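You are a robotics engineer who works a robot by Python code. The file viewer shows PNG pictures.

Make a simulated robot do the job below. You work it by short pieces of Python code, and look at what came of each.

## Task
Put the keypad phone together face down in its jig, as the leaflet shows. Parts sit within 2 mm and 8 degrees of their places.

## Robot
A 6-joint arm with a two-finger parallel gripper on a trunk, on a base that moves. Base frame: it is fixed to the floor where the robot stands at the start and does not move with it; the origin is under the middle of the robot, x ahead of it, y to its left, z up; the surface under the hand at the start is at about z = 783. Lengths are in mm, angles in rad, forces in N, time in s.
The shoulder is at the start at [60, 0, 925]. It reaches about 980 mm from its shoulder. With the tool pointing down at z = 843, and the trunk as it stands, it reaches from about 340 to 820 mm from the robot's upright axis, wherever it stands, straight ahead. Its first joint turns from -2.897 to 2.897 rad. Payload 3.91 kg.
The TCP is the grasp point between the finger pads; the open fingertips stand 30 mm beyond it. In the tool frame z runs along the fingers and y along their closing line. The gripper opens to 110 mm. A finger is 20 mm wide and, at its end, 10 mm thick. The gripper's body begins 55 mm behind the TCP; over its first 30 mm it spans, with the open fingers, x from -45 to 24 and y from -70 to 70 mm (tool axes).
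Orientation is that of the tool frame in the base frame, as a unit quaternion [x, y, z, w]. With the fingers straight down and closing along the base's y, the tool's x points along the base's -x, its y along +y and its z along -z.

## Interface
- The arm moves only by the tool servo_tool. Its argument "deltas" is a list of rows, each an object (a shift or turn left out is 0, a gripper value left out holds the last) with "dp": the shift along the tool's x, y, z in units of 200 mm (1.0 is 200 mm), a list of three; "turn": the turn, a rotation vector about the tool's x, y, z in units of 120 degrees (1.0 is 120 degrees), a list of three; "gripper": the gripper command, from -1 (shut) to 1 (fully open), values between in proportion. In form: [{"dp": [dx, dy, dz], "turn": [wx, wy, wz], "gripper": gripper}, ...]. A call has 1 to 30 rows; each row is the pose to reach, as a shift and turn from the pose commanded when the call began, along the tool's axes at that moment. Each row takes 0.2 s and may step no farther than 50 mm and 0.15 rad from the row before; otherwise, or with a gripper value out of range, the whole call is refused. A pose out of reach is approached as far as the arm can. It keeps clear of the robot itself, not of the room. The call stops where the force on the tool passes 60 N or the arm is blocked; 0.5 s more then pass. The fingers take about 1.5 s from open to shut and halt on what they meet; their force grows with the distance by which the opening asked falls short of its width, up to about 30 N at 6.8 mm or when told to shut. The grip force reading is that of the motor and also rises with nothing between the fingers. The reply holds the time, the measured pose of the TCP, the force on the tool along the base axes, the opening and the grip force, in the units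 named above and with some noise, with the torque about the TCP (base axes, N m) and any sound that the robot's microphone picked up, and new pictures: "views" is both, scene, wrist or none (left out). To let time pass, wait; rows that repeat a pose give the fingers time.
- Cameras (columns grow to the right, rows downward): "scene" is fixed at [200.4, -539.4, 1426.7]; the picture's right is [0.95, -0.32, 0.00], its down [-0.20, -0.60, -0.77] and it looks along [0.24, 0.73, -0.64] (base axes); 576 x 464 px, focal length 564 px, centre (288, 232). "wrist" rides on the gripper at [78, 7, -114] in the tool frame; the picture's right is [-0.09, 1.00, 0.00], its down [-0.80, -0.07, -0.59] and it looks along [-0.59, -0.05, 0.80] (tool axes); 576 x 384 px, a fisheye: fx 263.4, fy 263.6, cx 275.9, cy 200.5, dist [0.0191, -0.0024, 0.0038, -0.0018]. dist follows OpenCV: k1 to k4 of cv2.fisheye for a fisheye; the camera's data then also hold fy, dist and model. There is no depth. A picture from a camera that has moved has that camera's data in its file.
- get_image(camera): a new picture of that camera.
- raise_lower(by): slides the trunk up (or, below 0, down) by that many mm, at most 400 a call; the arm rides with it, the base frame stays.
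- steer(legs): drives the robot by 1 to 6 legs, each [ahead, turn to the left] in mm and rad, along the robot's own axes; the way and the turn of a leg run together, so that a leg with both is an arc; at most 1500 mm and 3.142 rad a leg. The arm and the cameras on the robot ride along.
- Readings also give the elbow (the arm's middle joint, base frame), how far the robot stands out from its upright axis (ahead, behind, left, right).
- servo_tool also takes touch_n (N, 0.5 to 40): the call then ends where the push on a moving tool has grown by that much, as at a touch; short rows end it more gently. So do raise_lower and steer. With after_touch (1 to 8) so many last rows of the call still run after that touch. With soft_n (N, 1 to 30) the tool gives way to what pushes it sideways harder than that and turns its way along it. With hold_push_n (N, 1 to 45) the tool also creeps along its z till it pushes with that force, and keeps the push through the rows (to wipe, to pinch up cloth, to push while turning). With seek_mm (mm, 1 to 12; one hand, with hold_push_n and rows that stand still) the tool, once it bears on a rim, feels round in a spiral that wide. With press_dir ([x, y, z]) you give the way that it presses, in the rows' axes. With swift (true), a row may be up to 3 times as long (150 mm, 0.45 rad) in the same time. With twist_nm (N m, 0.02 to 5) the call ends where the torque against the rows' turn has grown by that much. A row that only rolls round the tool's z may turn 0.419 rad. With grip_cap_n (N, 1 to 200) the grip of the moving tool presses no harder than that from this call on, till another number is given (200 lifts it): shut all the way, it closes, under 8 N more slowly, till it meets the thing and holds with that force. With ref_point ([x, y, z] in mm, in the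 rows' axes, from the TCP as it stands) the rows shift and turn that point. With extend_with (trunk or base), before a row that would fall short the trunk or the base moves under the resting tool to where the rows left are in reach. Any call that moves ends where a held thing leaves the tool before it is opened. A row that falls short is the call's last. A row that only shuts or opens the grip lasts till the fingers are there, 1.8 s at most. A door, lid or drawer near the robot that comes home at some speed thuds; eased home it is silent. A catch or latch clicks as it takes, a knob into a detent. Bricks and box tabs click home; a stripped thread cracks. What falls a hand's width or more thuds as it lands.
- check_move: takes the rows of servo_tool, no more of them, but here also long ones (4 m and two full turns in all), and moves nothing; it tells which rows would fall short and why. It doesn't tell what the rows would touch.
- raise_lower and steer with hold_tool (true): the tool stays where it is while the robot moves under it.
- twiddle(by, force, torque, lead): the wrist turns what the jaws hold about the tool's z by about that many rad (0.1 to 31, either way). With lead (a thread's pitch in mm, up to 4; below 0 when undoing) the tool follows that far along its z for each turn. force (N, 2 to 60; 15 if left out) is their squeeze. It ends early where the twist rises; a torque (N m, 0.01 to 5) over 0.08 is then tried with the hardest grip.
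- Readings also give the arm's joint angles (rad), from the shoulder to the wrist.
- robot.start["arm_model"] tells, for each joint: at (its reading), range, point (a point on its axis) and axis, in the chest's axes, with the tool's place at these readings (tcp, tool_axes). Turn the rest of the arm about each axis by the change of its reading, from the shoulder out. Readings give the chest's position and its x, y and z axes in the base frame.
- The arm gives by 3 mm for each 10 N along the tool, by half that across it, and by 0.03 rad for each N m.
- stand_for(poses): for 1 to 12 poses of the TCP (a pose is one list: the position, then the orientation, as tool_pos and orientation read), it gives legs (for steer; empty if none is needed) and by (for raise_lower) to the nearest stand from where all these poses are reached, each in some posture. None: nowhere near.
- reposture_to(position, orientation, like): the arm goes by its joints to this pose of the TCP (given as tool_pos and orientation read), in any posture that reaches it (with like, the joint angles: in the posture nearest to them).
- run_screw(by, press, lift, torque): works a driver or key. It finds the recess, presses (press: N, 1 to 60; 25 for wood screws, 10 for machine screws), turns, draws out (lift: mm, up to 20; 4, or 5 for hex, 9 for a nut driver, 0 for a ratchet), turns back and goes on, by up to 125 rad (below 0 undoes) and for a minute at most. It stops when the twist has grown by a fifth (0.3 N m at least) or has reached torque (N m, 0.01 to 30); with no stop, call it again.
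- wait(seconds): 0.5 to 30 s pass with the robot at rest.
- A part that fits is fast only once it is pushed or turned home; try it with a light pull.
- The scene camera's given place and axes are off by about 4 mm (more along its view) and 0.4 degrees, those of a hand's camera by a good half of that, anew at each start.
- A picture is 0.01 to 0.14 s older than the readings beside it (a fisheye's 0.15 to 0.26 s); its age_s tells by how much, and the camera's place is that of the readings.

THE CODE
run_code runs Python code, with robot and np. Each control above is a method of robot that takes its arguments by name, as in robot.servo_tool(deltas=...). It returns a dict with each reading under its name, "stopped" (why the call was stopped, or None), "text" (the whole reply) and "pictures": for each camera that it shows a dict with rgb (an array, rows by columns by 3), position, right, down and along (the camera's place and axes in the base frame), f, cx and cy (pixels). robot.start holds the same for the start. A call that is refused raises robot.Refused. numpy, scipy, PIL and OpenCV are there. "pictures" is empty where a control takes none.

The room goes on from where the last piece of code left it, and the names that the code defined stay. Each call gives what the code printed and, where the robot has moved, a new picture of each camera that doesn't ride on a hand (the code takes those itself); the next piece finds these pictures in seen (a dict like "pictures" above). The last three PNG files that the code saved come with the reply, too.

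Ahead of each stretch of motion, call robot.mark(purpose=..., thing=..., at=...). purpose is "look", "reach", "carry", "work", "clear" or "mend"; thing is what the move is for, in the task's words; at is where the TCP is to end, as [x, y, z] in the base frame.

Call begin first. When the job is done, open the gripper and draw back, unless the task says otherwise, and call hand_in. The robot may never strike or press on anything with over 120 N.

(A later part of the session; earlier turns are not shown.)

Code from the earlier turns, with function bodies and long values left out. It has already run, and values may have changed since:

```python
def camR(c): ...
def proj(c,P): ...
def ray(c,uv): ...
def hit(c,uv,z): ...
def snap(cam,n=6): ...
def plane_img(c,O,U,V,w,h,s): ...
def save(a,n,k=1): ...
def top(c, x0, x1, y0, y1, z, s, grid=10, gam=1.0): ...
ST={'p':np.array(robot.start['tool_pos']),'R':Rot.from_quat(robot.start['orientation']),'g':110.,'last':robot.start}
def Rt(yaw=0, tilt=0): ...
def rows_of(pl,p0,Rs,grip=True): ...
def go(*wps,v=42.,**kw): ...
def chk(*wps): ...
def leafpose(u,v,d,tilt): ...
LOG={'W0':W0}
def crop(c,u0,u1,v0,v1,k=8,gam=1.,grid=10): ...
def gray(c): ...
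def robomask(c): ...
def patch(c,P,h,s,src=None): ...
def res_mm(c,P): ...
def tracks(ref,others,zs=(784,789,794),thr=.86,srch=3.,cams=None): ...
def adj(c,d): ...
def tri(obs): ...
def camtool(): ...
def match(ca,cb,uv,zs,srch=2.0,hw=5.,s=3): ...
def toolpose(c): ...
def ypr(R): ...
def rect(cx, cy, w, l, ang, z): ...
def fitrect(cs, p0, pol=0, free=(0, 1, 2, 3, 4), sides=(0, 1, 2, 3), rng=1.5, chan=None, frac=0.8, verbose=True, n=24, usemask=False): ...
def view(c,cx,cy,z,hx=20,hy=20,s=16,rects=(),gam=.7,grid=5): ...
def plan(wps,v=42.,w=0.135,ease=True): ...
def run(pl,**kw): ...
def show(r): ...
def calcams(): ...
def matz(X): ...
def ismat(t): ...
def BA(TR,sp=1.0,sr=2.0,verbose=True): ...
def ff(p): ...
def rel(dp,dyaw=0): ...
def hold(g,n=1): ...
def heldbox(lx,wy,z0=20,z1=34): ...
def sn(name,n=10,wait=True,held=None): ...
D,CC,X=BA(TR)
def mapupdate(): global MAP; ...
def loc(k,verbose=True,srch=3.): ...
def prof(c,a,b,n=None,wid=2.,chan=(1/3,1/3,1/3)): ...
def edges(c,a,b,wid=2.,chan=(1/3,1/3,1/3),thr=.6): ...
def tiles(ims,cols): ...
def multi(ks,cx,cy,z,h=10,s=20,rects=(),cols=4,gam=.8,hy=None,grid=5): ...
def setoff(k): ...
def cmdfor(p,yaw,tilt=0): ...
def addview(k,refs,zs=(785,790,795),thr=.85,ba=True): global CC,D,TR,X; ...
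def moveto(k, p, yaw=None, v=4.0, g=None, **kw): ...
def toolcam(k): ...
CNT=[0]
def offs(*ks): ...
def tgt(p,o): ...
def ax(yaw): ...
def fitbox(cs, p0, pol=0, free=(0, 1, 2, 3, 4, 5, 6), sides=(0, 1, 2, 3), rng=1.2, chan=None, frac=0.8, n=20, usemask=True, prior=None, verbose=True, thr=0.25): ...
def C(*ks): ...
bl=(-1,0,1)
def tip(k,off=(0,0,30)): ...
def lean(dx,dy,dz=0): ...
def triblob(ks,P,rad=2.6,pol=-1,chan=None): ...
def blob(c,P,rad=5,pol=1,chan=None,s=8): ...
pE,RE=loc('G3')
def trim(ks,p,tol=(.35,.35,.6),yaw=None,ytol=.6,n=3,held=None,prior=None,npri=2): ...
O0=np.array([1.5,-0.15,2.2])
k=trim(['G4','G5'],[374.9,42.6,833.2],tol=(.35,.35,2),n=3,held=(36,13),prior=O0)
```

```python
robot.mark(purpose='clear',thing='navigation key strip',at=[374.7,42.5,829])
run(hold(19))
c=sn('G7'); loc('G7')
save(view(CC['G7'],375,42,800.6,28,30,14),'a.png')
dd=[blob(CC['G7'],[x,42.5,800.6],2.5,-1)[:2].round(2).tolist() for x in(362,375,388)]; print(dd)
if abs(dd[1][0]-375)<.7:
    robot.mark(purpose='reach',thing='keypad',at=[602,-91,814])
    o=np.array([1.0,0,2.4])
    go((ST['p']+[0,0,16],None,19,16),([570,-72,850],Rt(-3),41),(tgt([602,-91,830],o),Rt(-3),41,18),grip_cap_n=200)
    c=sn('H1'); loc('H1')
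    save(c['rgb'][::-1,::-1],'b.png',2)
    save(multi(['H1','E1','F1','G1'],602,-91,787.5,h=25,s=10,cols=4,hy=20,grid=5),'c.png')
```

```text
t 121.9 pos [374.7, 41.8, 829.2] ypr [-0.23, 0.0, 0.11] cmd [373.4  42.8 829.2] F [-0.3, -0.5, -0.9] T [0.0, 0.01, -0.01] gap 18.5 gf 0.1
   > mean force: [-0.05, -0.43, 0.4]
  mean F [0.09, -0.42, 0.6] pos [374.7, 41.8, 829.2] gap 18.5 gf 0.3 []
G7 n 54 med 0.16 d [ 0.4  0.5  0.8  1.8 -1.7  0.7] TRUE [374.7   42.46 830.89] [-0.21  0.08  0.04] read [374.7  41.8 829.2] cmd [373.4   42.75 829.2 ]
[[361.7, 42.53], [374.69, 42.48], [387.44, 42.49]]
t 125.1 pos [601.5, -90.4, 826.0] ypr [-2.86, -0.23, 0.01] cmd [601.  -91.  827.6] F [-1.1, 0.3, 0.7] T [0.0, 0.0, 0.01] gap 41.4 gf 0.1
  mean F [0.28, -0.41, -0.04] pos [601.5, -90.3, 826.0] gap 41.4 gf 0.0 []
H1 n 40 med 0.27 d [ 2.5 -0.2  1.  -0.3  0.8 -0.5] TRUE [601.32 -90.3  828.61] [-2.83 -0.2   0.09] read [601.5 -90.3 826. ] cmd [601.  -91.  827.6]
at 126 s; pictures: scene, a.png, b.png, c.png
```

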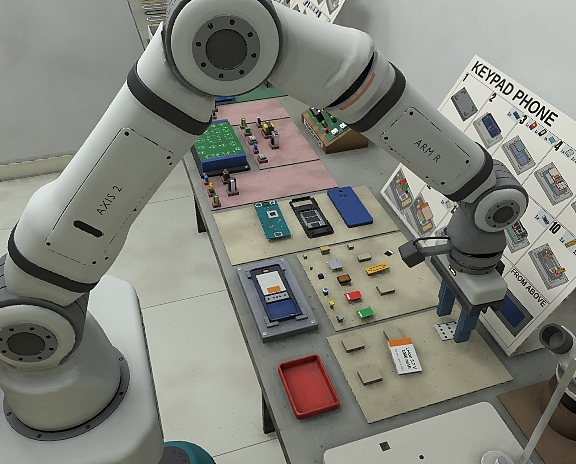

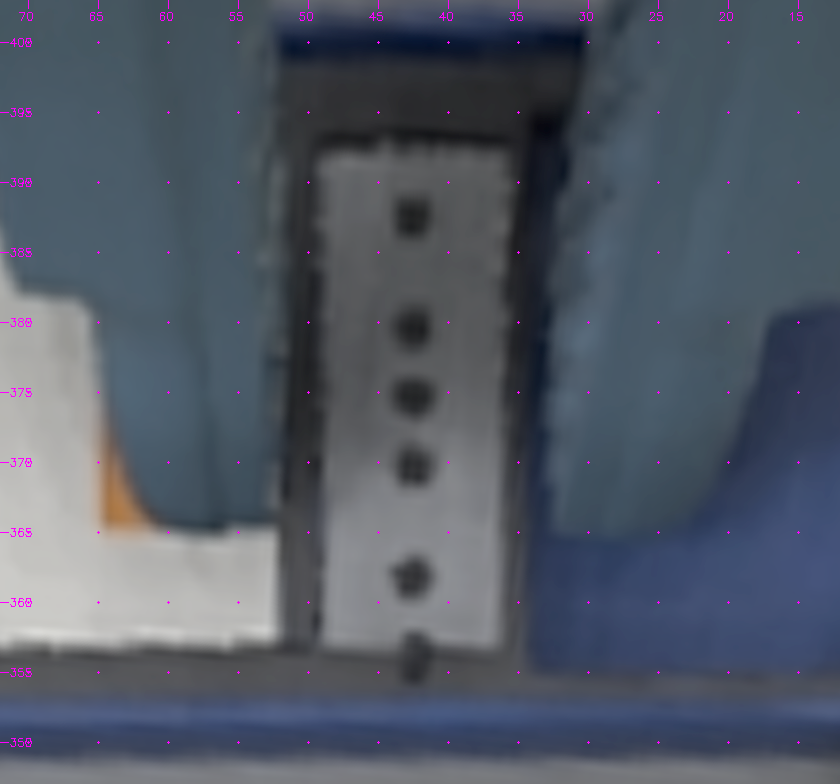

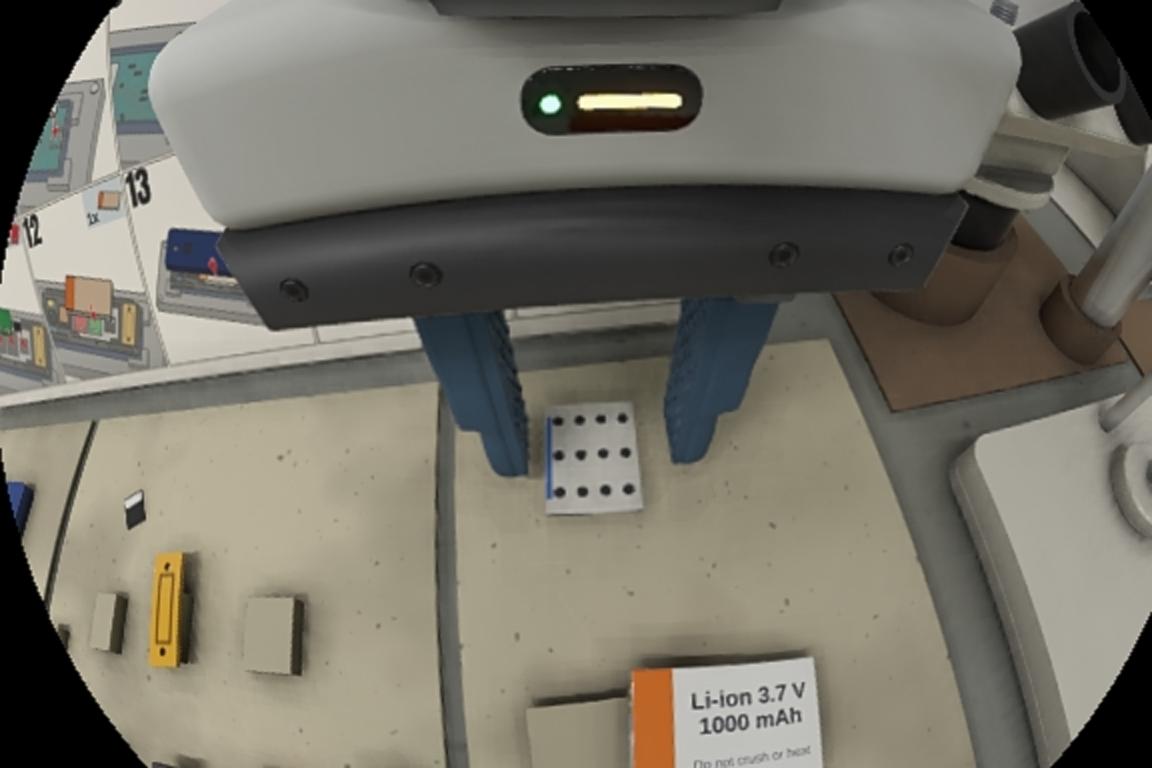

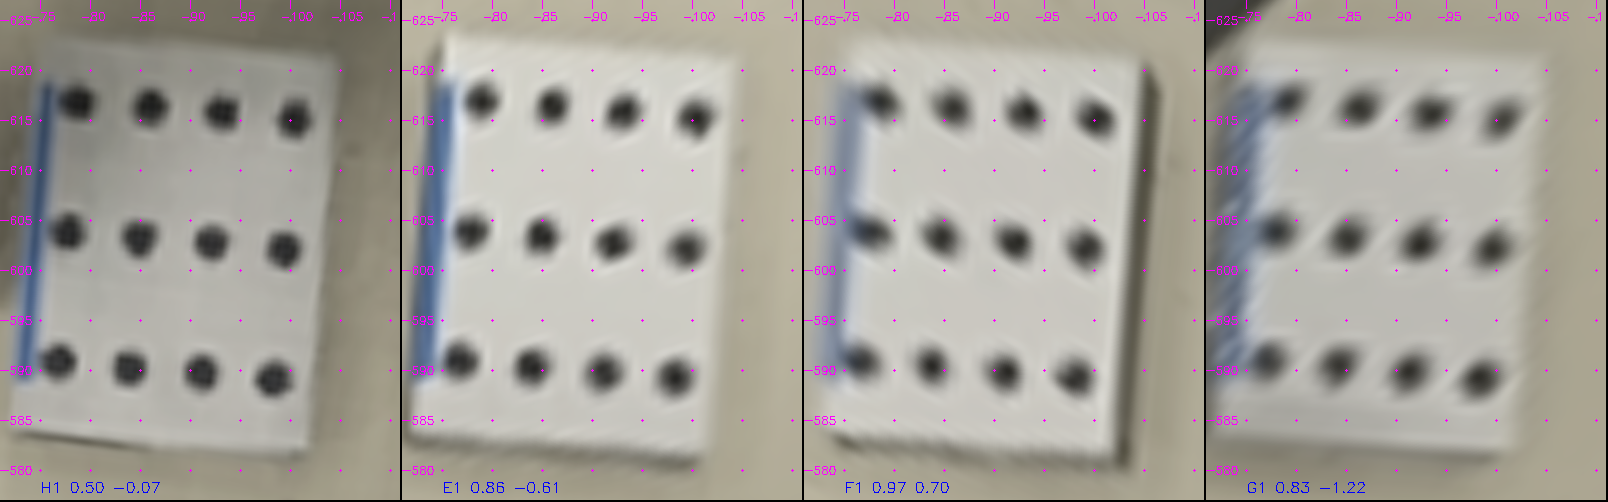

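```python
a=np.radians(-4.5); g=[]
for i in(-13,0,13):
    for j in(-10.8,-3.6,3.6,10.8):
        P=[602.9+i*np.cos(a)-j*np.sin(a),-88.5+i*np.sin(a)+j*np.cos(a),787.6]
        g.append((i,j,*triblob(['H1','E1','F1'],P,2.7)))
g=np.array(g); A=np.linalg.lstsq(np.c_[np.ones(12),g[:,:2]],g[:,2:],rcond=None)[0]; print(A.round(3),np.degrees(np.arctan2(A[1,1],A[1,0])))
kp=fitbox(C('H1','E1','F1','G1'),(602.8,-88.3,40,30,-4.5,787.6,2.6),pol=1,chan=(-1,0,1),prior=[9,9,9,9,9,.2,.2])
o=(offs('H1')*2+np.array([1.0,0.2,2.2]))/3
go((tgt([602.85,-88.4,816.3],o),Rt(-4.5),None,4))
c=sn('H2'); loc('H2')
k=trim(['H1','H2'],[602.85,-88.4,816.2],tol=(1.5,1.2,.45),n=2,prior=o,npri=1)
```

```text
[[602.813 -88.527 787.694]
 [  0.998  -0.078   0.002]
 [  0.071   1.004   0.011]] -4.480693447938108
box [602.6, -88.59, 39.94, 30.09, -4.6, 787.54, 2.0] {(0, 0): (20, 0.1), (0, 1): (20, -0.0), (0, 2): (20, 0.09), (0, 3): (20, 0.1), (1, 0): (20, -0.29), (1, 1): (20, 0.2), (1, 2): (20, -0.4), (1, 3): (20, -0.05), (2, 0): (20, 0.51), (2, 1): (20, 0.1), (2, 2): (20, 0.2), (2, 3): (20, -0.25), (3, 0): (17, -0.59), (3, 1): (20, -0.35), (3, 2): (20, -0.4)}
t 126.9 pos [603.4, -89.1, 813.8] ypr [-4.24, -0.11, 0.12] cmd [602.3 -88.9 814.9] F [-0.6, 0.2, -0.3] T [-0.01, 0.02, 0.02] gap 41.4 gf 0.1
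  mean F [0.34, -0.09, 0.55] pos [603.7, -89.1, 813.5] gap 41.4 gf 0.0 []
H2 n 34 med 0.25 d [ 0.6  0.   0.2 -0.8  1.2  0.2] TRUE [603.03 -88.21 816.25] [-4.23 -0.11  0.08] read [603.7 -89.1 813.5] cmd [602.31 -88.93 814.9 ]
err [-0.18 -0.19 -0.05] H2
at 127 s; pictures: scene
```

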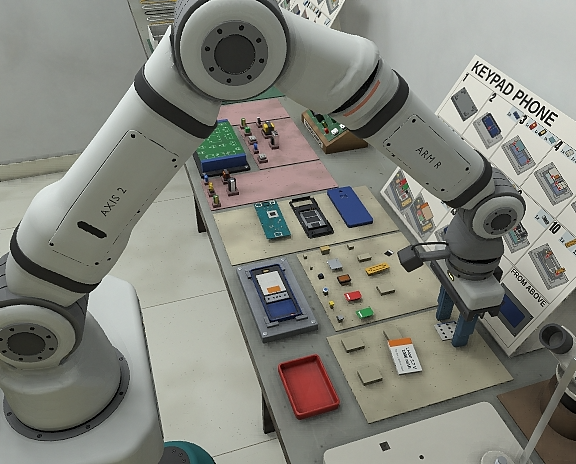

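```python
r=run(hold(0),grip_cap_n=5)
c=sn('H3'); pE,RE=loc('H3')
def kgrid(c,cx,cy,z,ang,swap):
    a=np.radians(ang);g=[]
    for i in(-13,0,13):
        for j in(-10.8,-3.6,3.6,10.8):
            P=[cx+i*np.cos(a)-j*np.sin(a),cy+i*np.sin(a)+j*np.cos(a),z]; g.append((i,j,*blob(c,P,2.7,-1)[:2]))
    g=np.array(g); A=np.linalg.lstsq(np.c_[np.ones(12),g[:,:2]],g[:,2:],rcond=None)[0]
    print('centre',A[0].round(2),'ang',np.degrees(np.arctan2(A[1,1],A[1,0])).round(2),np.degrees(np.arctan2(-A[2,0],A[2,1])).round(2),'scale',np.linalg.norm(A[1:],axis=1).round(3))
if 28<ST['last']['finger_gap']<31:
    robot.mark(purpose='carry',thing='keypad',at=[375,19,832])
    O0=np.array([1.4,-0.3,2.0])
    go((ST['p']+[0,0,12],None,None,12),([570,-72,845],Rt(-4),None,30),([410,5,848],Rt(0)),(tgt([375.1,19,841],O0),Rt(0),None,14))
    c=sn('H4',held=(40,30)); loc('H4')
    for k in('H3','H4'): kgrid(toolcam(k),0,0,787.7-pE[2],-90,0)
    for k in('B6','C6','C9','E4','F8','G7','H4'):
        print(k,'y',edges(CC[k],[358,0,800.6],[358,38,800.6],1.5,thr=.8),'x',edges(CC[k],[352,20,800.6],[358,20,800.6],6,bl,thr=.6),edges(CC[k],[392,14,800.6],[398,14,800.6],4,bl,thr=.6))
    save(view(CC['H4'],375,22,800.6,28,34,18),'a.png')
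```

```text
t 128.5 pos [603.0, -89.6, 813.0] ypr [-4.24, -0.11, 0.12] cmd [602.3 -88.9 814.9] F [0.1, -0.8, 0.2] T [-0.01, -0.03, 0.03] gap 29.7 gf 3.2
   > mean force: [-0.08, 0.18, 0.01]
  mean F [-0.31, 0.14, -0.12] pos [603.0, -89.6, 813.1] gap 29.7 gf 3.6 []
H3 n 30 med 0.43 d [0.3 0.  0.3 0.5 2.  1.8] TRUE [603.39 -88.4  816.29] [-4.28 -0.02  0.17] read [603.  -89.6 813.1] cmd [602.31 -88.93 814.9 ]
t 131.7 pos [374.7, 19.6, 839.0] ypr [0.23, -0.11, -0.23] cmd [373.7  19.3 839. ] F [-0.3, -0.9, -0.4] T [0.0, 0.0, 0.02] gap 29.7 gf 3.6
  mean F [-0.11, 0.17, -0.08] pos [375.1, 19.4, 839.1] gap 29.7 gf 3.8 []
H4 n 51 med 0.16 d [ 2.1 -0.2  2.6  0.8 -1.5 -1.9] TRUE [375.    19.9  841.31] [ 0.1  -0.01 -0.22] read [375.1  19.4 839.1] cmd [373.7  19.3 839. ]
centre [-0.07  0.27] ang -90.03 -89.94 scale [1.006 1.022]
centre [-0.1   0.28] ang -90.12 -89.88 scale [1.002 1.021]
B6 y [(3.9, -2.4), (6.0, 2.5), (35.4, -1.4), (37.2, 1.1)] x [(352.3, -0.8), (355.6, 1.2)] [(395.4, -1.6), (397.7, 0.6)]
C6 y [(3.7, -3.0), (5.2, 2.7), (33.7, -0.9), (34.5, 1.2), (35.4, -3.2), (36.8, 1.6)] x [(352.3, -0.8), (355.6, 1.6)] [(395.5, -1.8), (397.7, 0.8)]
C9 y [(3.3, -3.1), (4.7, 2.1), (33.9, 1.6), (35.1, -4.0), (36.1, 2.2)] x [(352.2, -0.9), (355.9, 1.7)] [(395.7, -1.6), (397.7, 0.7)]
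E4 y [(3.8, -2.8), (5.3, 2.1), (35.6, -1.6), (36.9, 1.5)] x [(352.9, -2.1), (355.0, 1.9)] [(393.4, -1.0)]
F8 y [(3.8, -2.7), (5.5, 2.2), (35.8, -1.8), (36.9, 1.4)] x [(353.2, -2.1), (355.2, 1.9)] [(393.2, -0.7)]
G7 y [(3.7, -2.2), (4.9, 2.1), (34.4, 1.3), (36.3, 4.3)] x [(353.0, -2.1), (355.0, 1.8)] []
H4 y [(3.0, 3.9), (4.3, -0.8), (35.4, -3.6), (36.5, 4.8)] x [(353.2, -2.1), (355.3, 1.0), (357.6, -1.4)] []
at 132 s; pictures: scene, a.png
```

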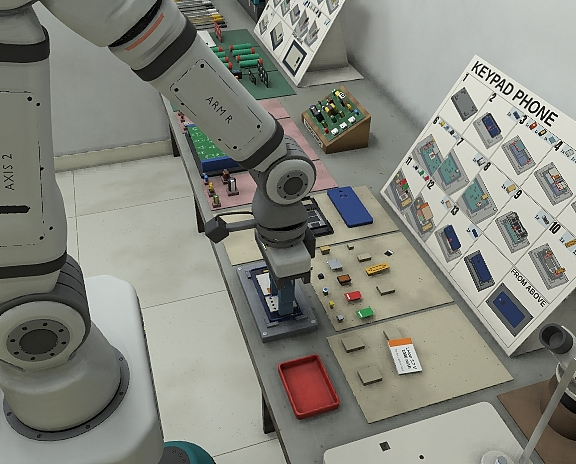

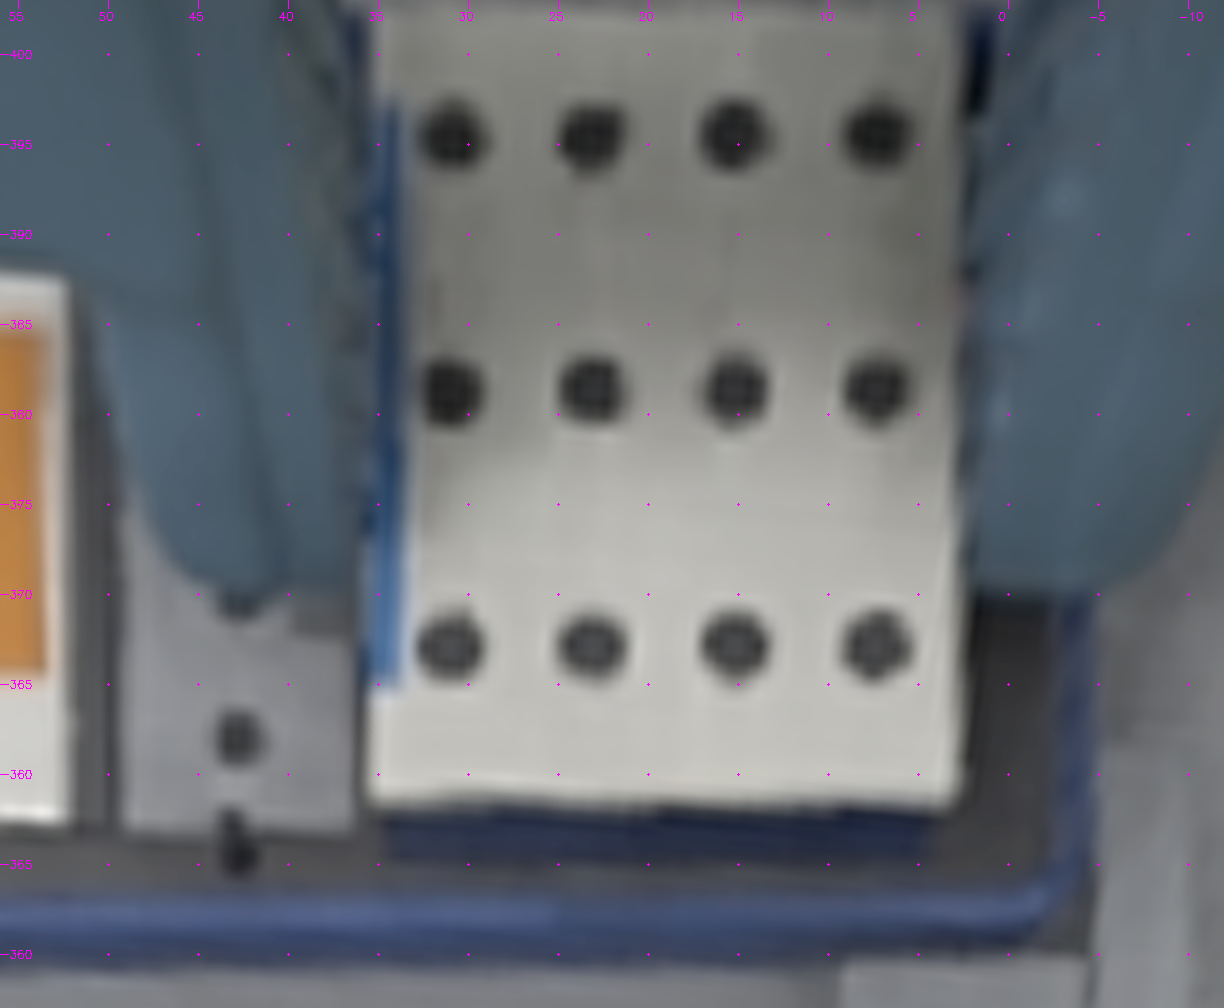

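```python
O0=np.array([1.35,0.0,2.1])
go((tgt([375.8,19.25,835.4],O0),None,None,3))
c=sn('H5',held=(40,30)); loc('H5')
def ref0(k):
    c=CC[k]; print(k,'navdot',blob(c,[361.7,42.5,800.6],2.2,-1)[:2].round(2),'wall',edges(c,[346,20,800.6],[358,20,800.6],8,thr=1),'endwall',edges(c,[359,-8,800.6],[359,6,800.6],2,thr=1))
for k in('G7','H4','H5'): ref0(k)
k=trim(['H4','H5'],[375.8,19.25,835.2],tol=(.35,.35,.9),n=3,held=(40,30),prior=O0); ref0(k)
save(view(CC[k],375,22,800.6,28,34,18),'a.png')
```

```text
t 133.1 pos [376.9, 19.0, 834.0] ypr [0.23, 0.0, -0.11] cmd [374.4  19.2 833.3] F [0.0, -0.1, 0.0] T [0.0, -0.02, -0.01] gap 29.7 gf 4.0
  mean F [-0.06, -0.27, -0.42] pos [376.9, 19.0, 833.7] gap 29.7 gf 4.2 []
H5 n 47 med 0.19 d [ 0.  -0.4 -0.1  1.7 -1.3 -1. ] TRUE [376.2   19.22 835.25] [ 0.11  0.12 -0.13] read [376.9  19.  833.7] cmd [374.45  19.25 833.3 ]
G7 navdot [361.7   42.53] wall [(348.7, -3.6), (351.6, 1.6)] endwall [(-5.5, -3.1), (-4.1, -2.7), (-2.9, 2.0), (3.7, -2.1), (4.9, 2.2)]
H4 navdot [361.94  42.72] wall [(349.1, -3.9), (351.6, 1.3), (353.1, -1.1), (354.8, -1.9), (357.7, 2.9)] endwall [(-4.9, -3.1), (2.9, 7.0)]
H5 navdot [361.94  42.45] wall [(349.0, -4.3), (351.6, 1.8), (353.1, -2.2), (354.7, -1.5), (357.4, 10.0)] endwall [(-5.0, -3.5), (3.1, 10.0)]
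  mean F [-0.26, 0.06, 0.06] pos [374.7, 17.8, 833.2] gap 29.7 gf 3.6 []
T17 n 48 med 0.17 d [ 0.5 -0.2  0.7  2.1  0.4 -0.9] TRUE [375.04  18.67 835.13] [ 0.1   0.14 -0.15] read [374.7  17.8 833.2] cmd [373.9   19.15 833.3 ]
   moved [-0.55 -0.1   0.  ] got [-1.16 -0.55 -0.11]
  mean F [0.21, -0.19, -0.47] pos [376.1, 21.1, 832.7] gap 29.7 gf 3.6 []
T18 n 48 med 0.15 d [-0.3  1.4  0.1  1.4 -2.3 -1.2] TRUE [376.29  19.57 834.81] [ 0.08  0.09 -0.21] read [376.1  21.1 832.7] cmd [374.45  19.25 833.3 ]
   moved [0.55 0.11 0.  ] got [ 1.25  0.9  -0.32]
  mean F [0.09, -0.33, 0.17] pos [375.9, 19.1, 832.2] gap 29.7 gf 3.4 []
T19 n 48 med 0.24 d [-0.6 -0.1  0.   1.5 -1.6 -0.7] TRUE [375.64  18.87 834.61] [ 0.08  0.12 -0.11] read [375.9  19.1 832.2] cmd [373.98  18.95 833.3 ]
   moved [-0.47 -0.3   0.  ] got [-0.65 -0.7  -0.2 ]
err [0.16 0.38 0.59] T19
T19 navdot [361.86  42.29] wall [(348.9, -4.2), (351.7, 1.9), (353.0, -2.3), (354.8, -2.3), (356.6, 10.1)] endwall [(-5.3, -3.5), (2.8, 10.9)]
at 137 s; pictures: scene, a.png
```

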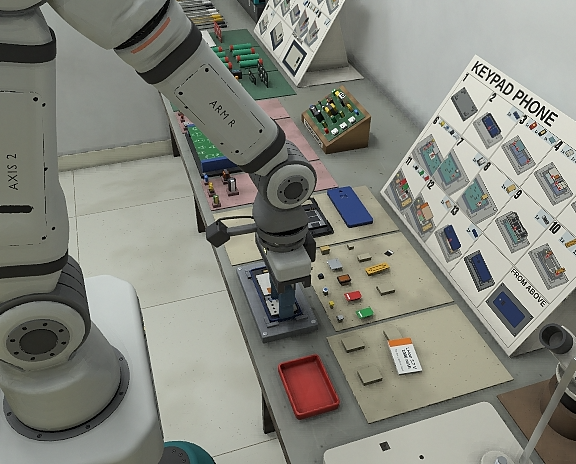

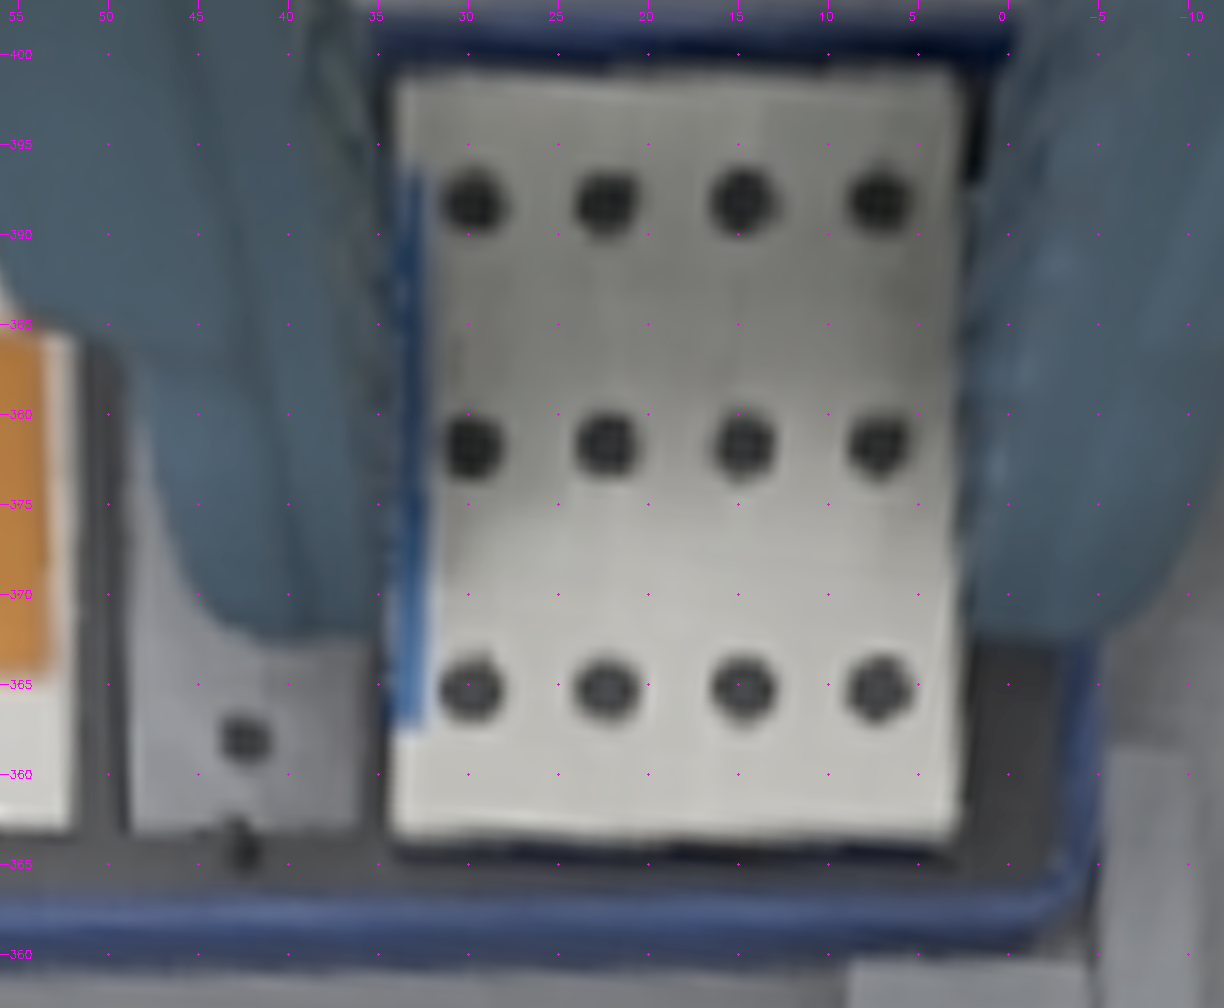

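```python
robot.mark(purpose='clear',thing='keypad',at=[375.6,19,832])
run(hold(38))
c=sn('H6'); loc('H6'); kgrid(CC['H6'],375.2,19,800.4,0,0); ref0('H6')
save(view(CC['H6'],375,22,800.6,28,34,18),'a.png')
```

```text
t 137.2 pos [375.9, 19.1, 832.0] ypr [0.23, -0.11, -0.11] cmd [374.   19.  833.3] F [-0.2, -0.1, -0.6] T [-0.02, 0.05, 0.01] gap 37.6 gf 0.0
   > mean force: [-0.06, -0.32, 0.07]
  mean F [0.05, -0.08, 0.03] pos [375.9, 19.1, 832.0] gap 37.6 gf 0.1 []
H6 n 46 med 0.17 d [-0.6 -0.1 -0.   1.5 -1.4 -0.9] TRUE [375.7   18.88 834.4 ] [ 0.1   0.13 -0.12] read [375.9  19.1 832. ] cmd [373.98  18.95 833.3 ]
centre [375.75  18.99] ang 0.81 0.72 scale [0.962 1.011]
H6 navdot [361.92  42.39] wall [(348.9, -4.3), (351.7, 1.9), (353.0, -1.8), (356.1, 9.3)] endwall [(-5.4, -3.3), (3.8, 10.2)]
at 138 s; pictures: scene, a.png
```

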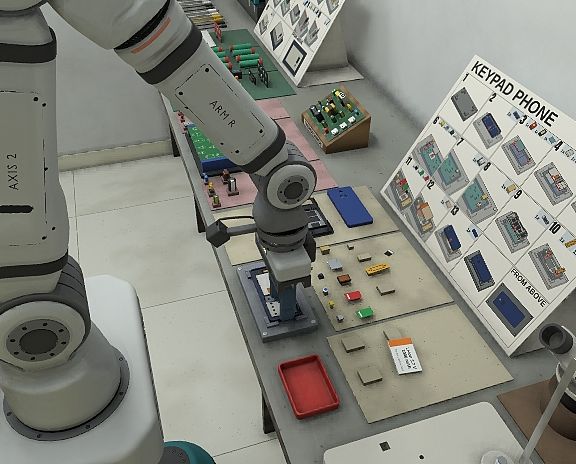

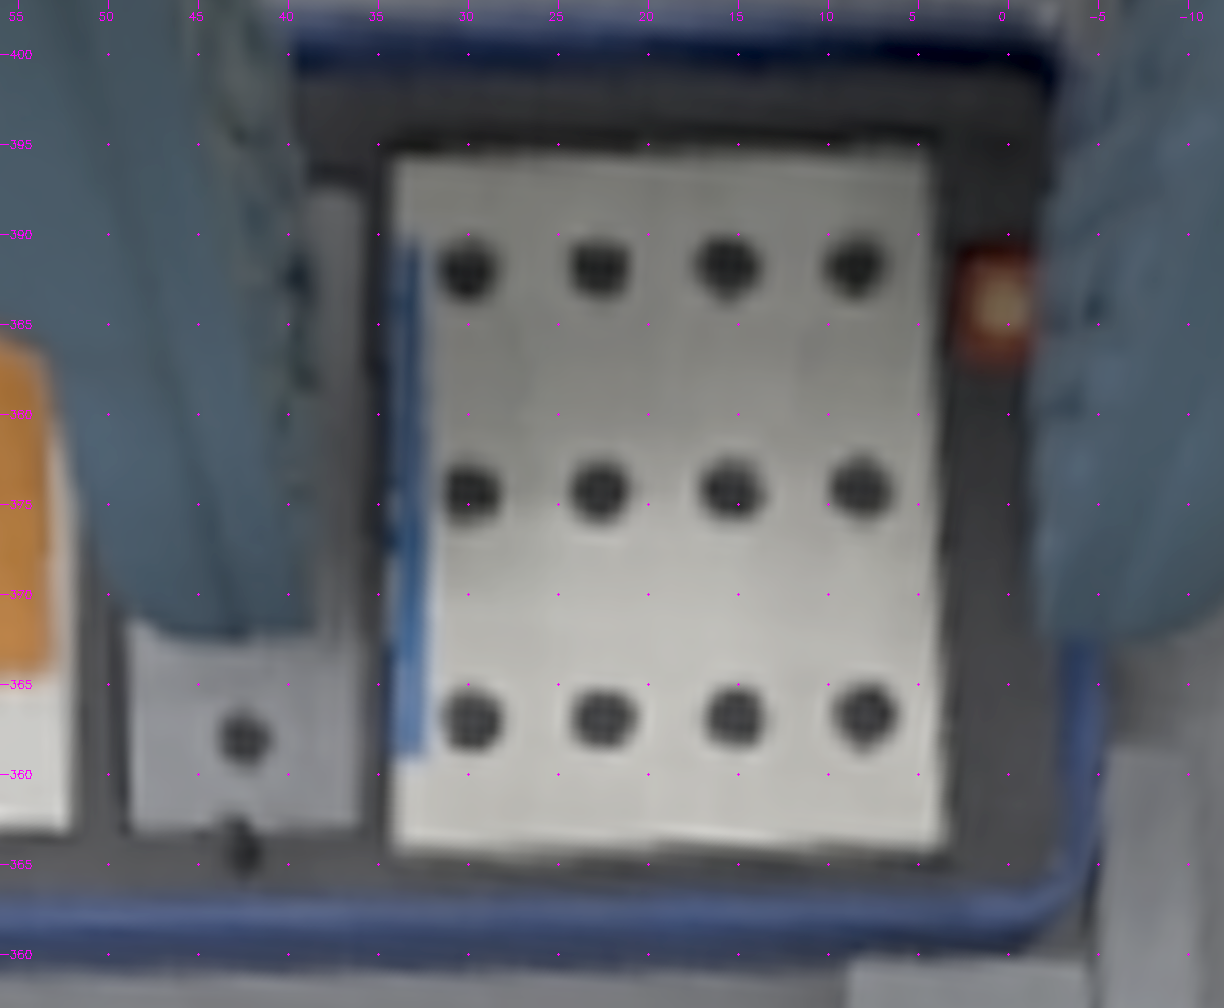

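```python
robot.mark(purpose='mend',thing='keypad',at=[367,19,829])
p=ST['p'].copy()
run([(p+[-3,0,1.5],ST['R'],0),(p+[-9,0,1.5],ST['R'],0),(p+[-9,0,1.5],ST['R'],0)],grip_cap_n=5)
r=go((ST['p']+[0,0,-6],None,None,.6),touch_n=3)
c=sn('H7'); loc('H7')
save(view(CC['H7'],375,22,800.6,28,34,18),'a.png')
```

```text
t 139.3 pos [365.8, 18.5, 833.1] ypr [0.23, -0.11, -0.23] cmd [365.   19.  834.8] F [0.0, 0.3, 0.2] T [0.0, -0.06, 0.01] gap 20.7 gf 0.0
t 141.8 pos [365.1, 18.9, 828.2] ypr [0.23, -0.11, -0.23] cmd [365.   19.  828.8] F [0.7, -0.1, -0.1] T [0.03, 0.0, 0.0] gap 0.0 gf 0.2
  mean F [0.1, -0.25, 0.17] pos [365.1, 18.9, 828.3] gap 0.0 gf 0.0 []
H7 n 46 med 0.19 d [ 0.8  0.3  1.5  1.5 -2.3 -0.5] TRUE [366.2   18.97 830.67] [ 0.05  0.02 -0.2 ] read [365.1  18.9 828.3] cmd [364.98  18.95 828.8 ]
at 142 s; pictures: scene, a.png
```

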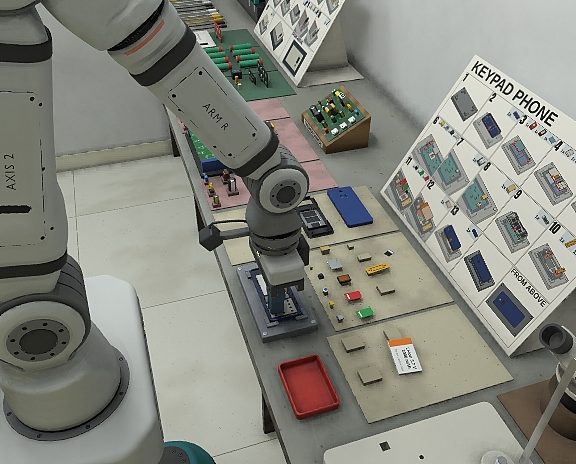

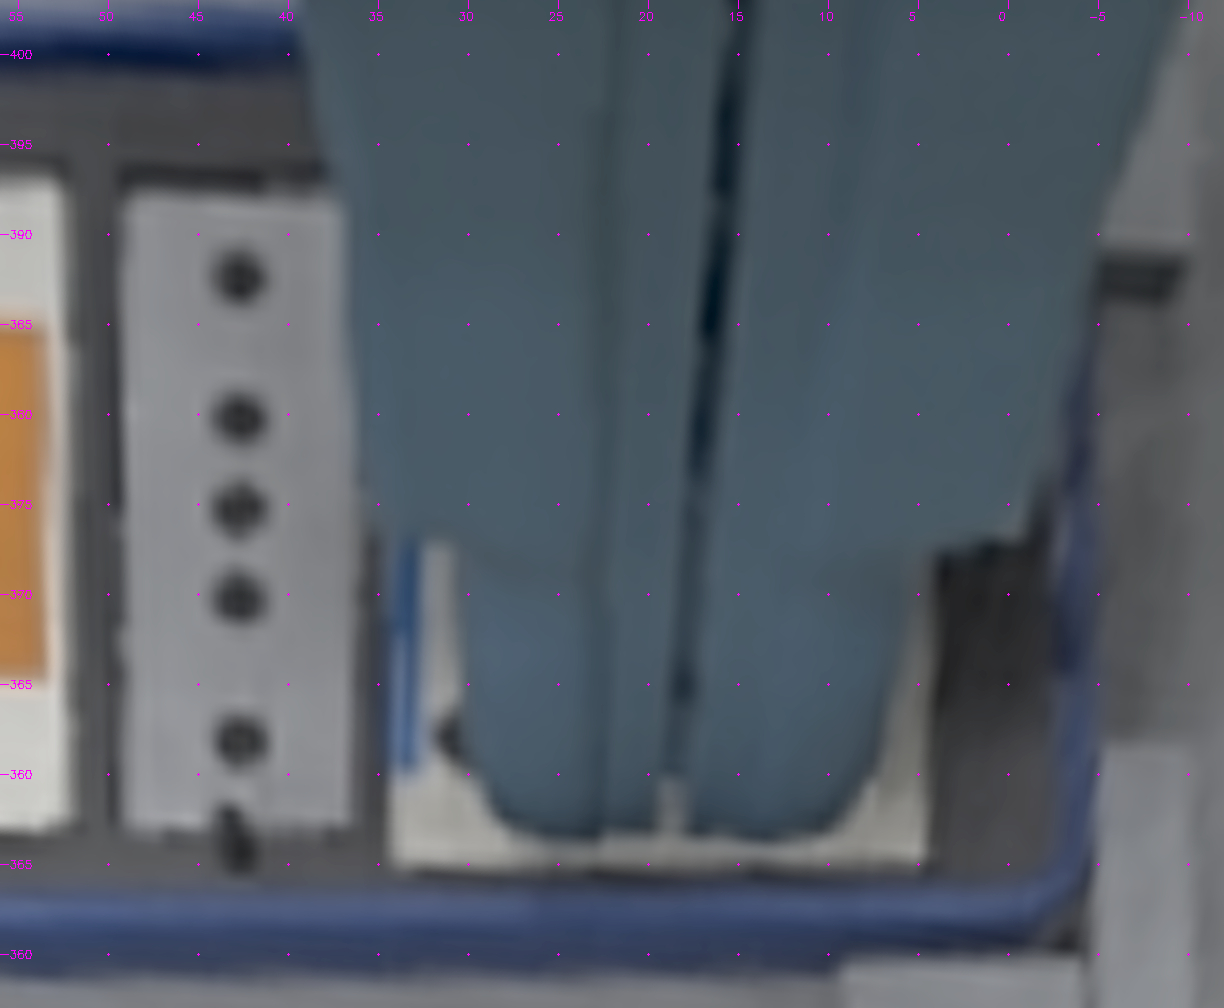

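```python
robot.mark(purpose='reach',thing='circuit board',at=[427.5,239,821])
go((ST['p']+[0,1,12],None,0,12),([378,70,856],Rt(-45),56),grip_cap_n=200)
c=sn('I0'); loc('I0')
save(view(CC['I0'],375,53,800.6,32,66,12),'a.png')
o=np.array([0.8,-0.6,2.8])
go(([420,215,848],Rt(-88),56),(tgt([427.5,239,834],o),Rt(-92.6),56,16))
c=sn('I1'); loc('I1')
pb=fitbox(C('I1','A3','A4','D1','A1','C1'),(427.3,239.5,44,106,-2.6,793.3,1.1),pol=1,chan=(-1,1,0),rng=2,prior=[9,9,9,9,9,9,.3])
save(np.vstack([view(CC[k],427.5,239,793.3,27,60,13,[pb[:6]]) for k in('I1','D1')]),'b.png')
```

```text
t 144.3 pos [379.2, 70.6, 855.5] ypr [-45.03, -0.27, 0.24] cmd [378.  70. 856.] F [0.0, 0.2, 0.1] T [0.0, -0.03, 0.02] gap 55.6 gf 0.0
  mean F [0.15, -0.18, 0.22] pos [379.1, 70.4, 855.3] gap 55.6 gf 0.1 []
I0 n 110 med 0.17 d [ 0.3 -0.1 -0.2 -2.6  0.7 -1. ] TRUE [378.8   69.68 857.91] [-44.74  -0.23   0.23] read [379.1  70.4 855.3] cmd [378.  70. 856.]
t 147.0 pos [426.7, 240.9, 830.7] ypr [-92.43, 0.16, -0.17] cmd [426.7 239.6 831.2] F [-0.2, 0.8, 0.2] T [-0.02, -0.04, 0.03] gap 55.6 gf 0.1
  mean F [-0.17, 0.28, -0.01] pos [426.7, 240.6, 830.9] gap 55.6 gf 0.1 []
I1 n 98 med 0.17 d [-1.2  0.1 -0.6  1.5 -1.9 -1.6] TRUE [426.86 239.42 832.46] [-92.46   0.3   -0.13] read [426.7 240.6 830.9] cmd [426.7 239.6 831.2]
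box [426.44, 239.85, 43.89, 105.92, -2.54, 792.96, 0.45] {(0, 0): (20, 0.01), (0, 1): (20, 0.01), (0, 2): (20, -0.29), (0, 3): (20, 0.0), (1, 0): (20, -0.09), (1, 1): (9, -0.09), (1, 3): (16, 0.0), (2, 0): (20, -0.04), (2, 1): (7, 0.0), (2, 3): (16, 0.0), (3, 0): (16, 0.71), (3, 1): (20, -0.09), (3, 2): (11, 0.01), (3, 3): (19, -0.1), (4, 0): (2, 0.26), (4, 1): (15, 0.11), (4, 2): (20, -0.04), (4, 3): (20, 0.1), (5, 1): (1, 0.21), (5, 2): (16, 0.21)}
at 148 s; pictures: scene, a.png, b.png
```

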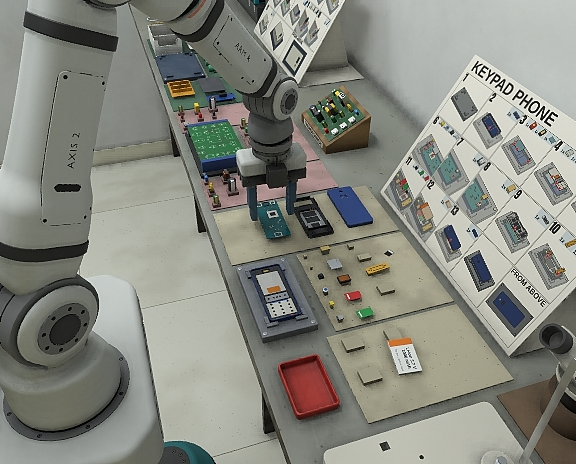

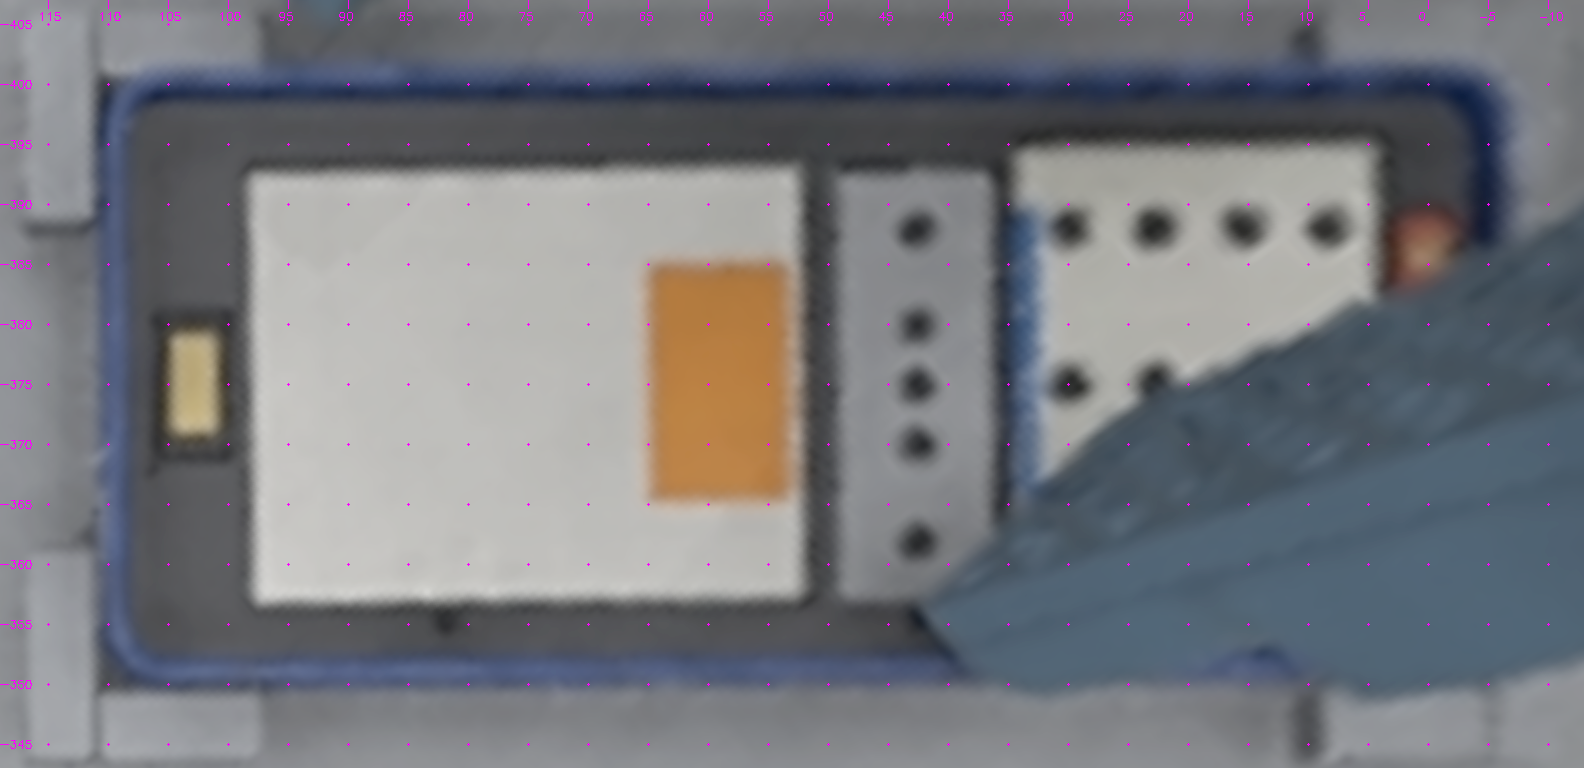

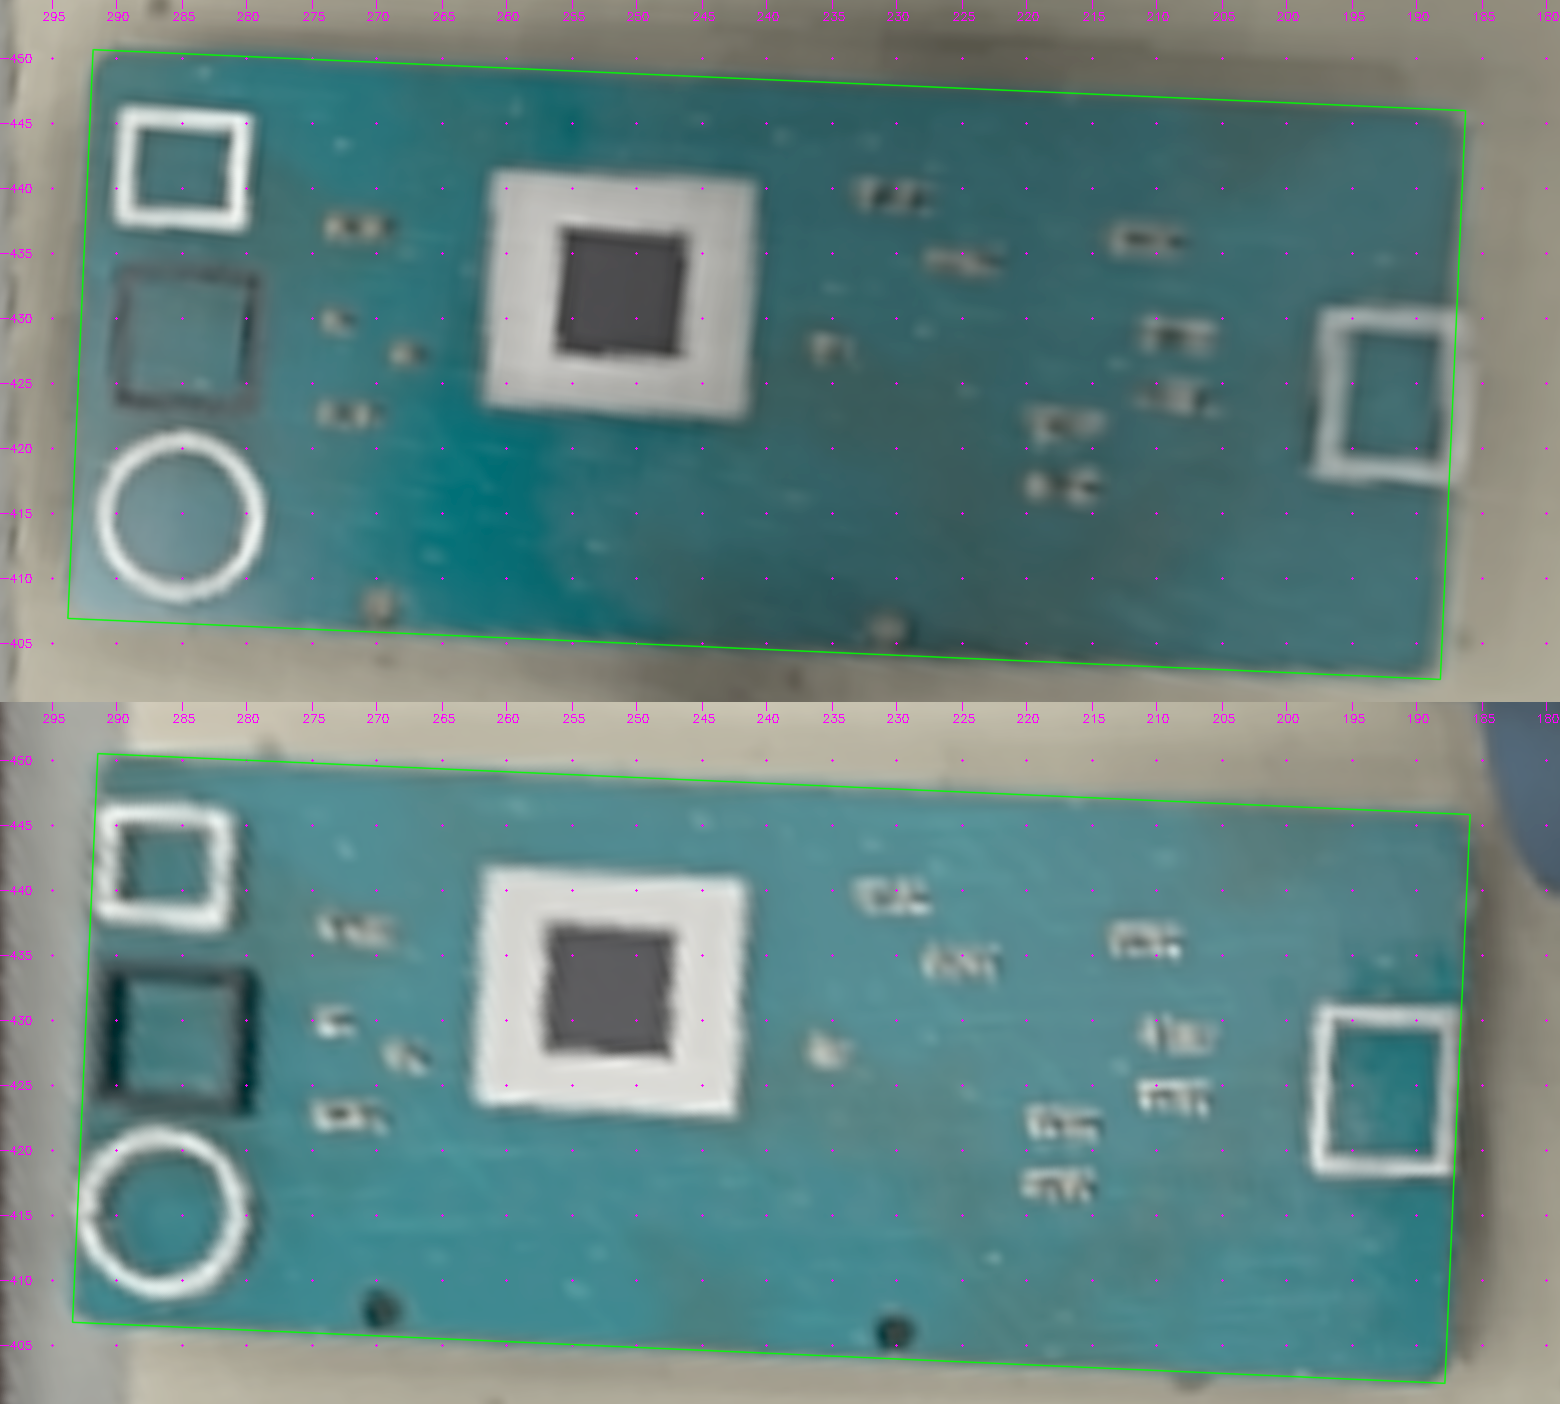

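```python
o=(offs('I1')*2+np.array([0.7,-0.5,2.2]))/3
go((tgt([426.44,239.85,821.9],o),Rt(-92.54),None,5))
c=sn('I2'); loc('I2')
k=trim(['I1','I2'],[426.44,239.85,821.85],tol=(1.2,1.5,.45),n=2,prior=o,npri=1)
print([triblob(['D1','D2','D4'] if 0 else ['D1','D3'],P,2.4).round(2) for P in([407.8,269.8,792.8],[406,230.5,792.8])])
print([blob(CC['D1'],P,2.4,-1).round(2) for P in([407.8,269.8,793],[406,230.5,793])],[blob(CC['I1'],P,2.4,1,(1,-1,0)).round(2) for P in([407.8,269.8,793],[406,230.5,793])])
ks=['C6','C9','D1','C1','E1','F8','H7','I0']
save(np.vstack([multi(ks,355,82,800.6,h=6,s=16,cols=8,gam=.5,grid=2),multi(ks,355,42.5,800.6,h=6,s=16,cols=8,gam=.5,grid=2)]),'a.png')
```

```text
t 148.4 pos [426.1, 239.6, 818.8] ypr [-92.27, 0.24, -0.09] cmd [426.1 240.1 820.3] F [-0.4, 0.0, 0.1] T [-0.02, 0.02, 0.0] gap 55.6 gf 0.1
  mean F [-0.84, 0.06, 0.1] pos [426.0, 239.5, 818.9] gap 55.6 gf 0.0 []
I2 n 88 med 0.17 d [ 0.2  0.7 -0.3  1.8 -0.7 -0.4] TRUE [425.91 239.64 822.11] [-92.49   0.35  -0.09] read [426.  239.5 818.9] cmd [426.1  240.14 820.33]
err [ 0.53  0.21 -0.26] I2
[array([408.79, 273.3 , 788.57]), array([407.63, 233.78, 785.84])]
[array([407.74, 269.93, 793.  ]), array([406.  , 230.33, 793.  ])] [array([405.65, 269.8 , 793.  ]), array([402.85, 230.58, 793.  ])]
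at 149 s; pictures: scene, a.png
```

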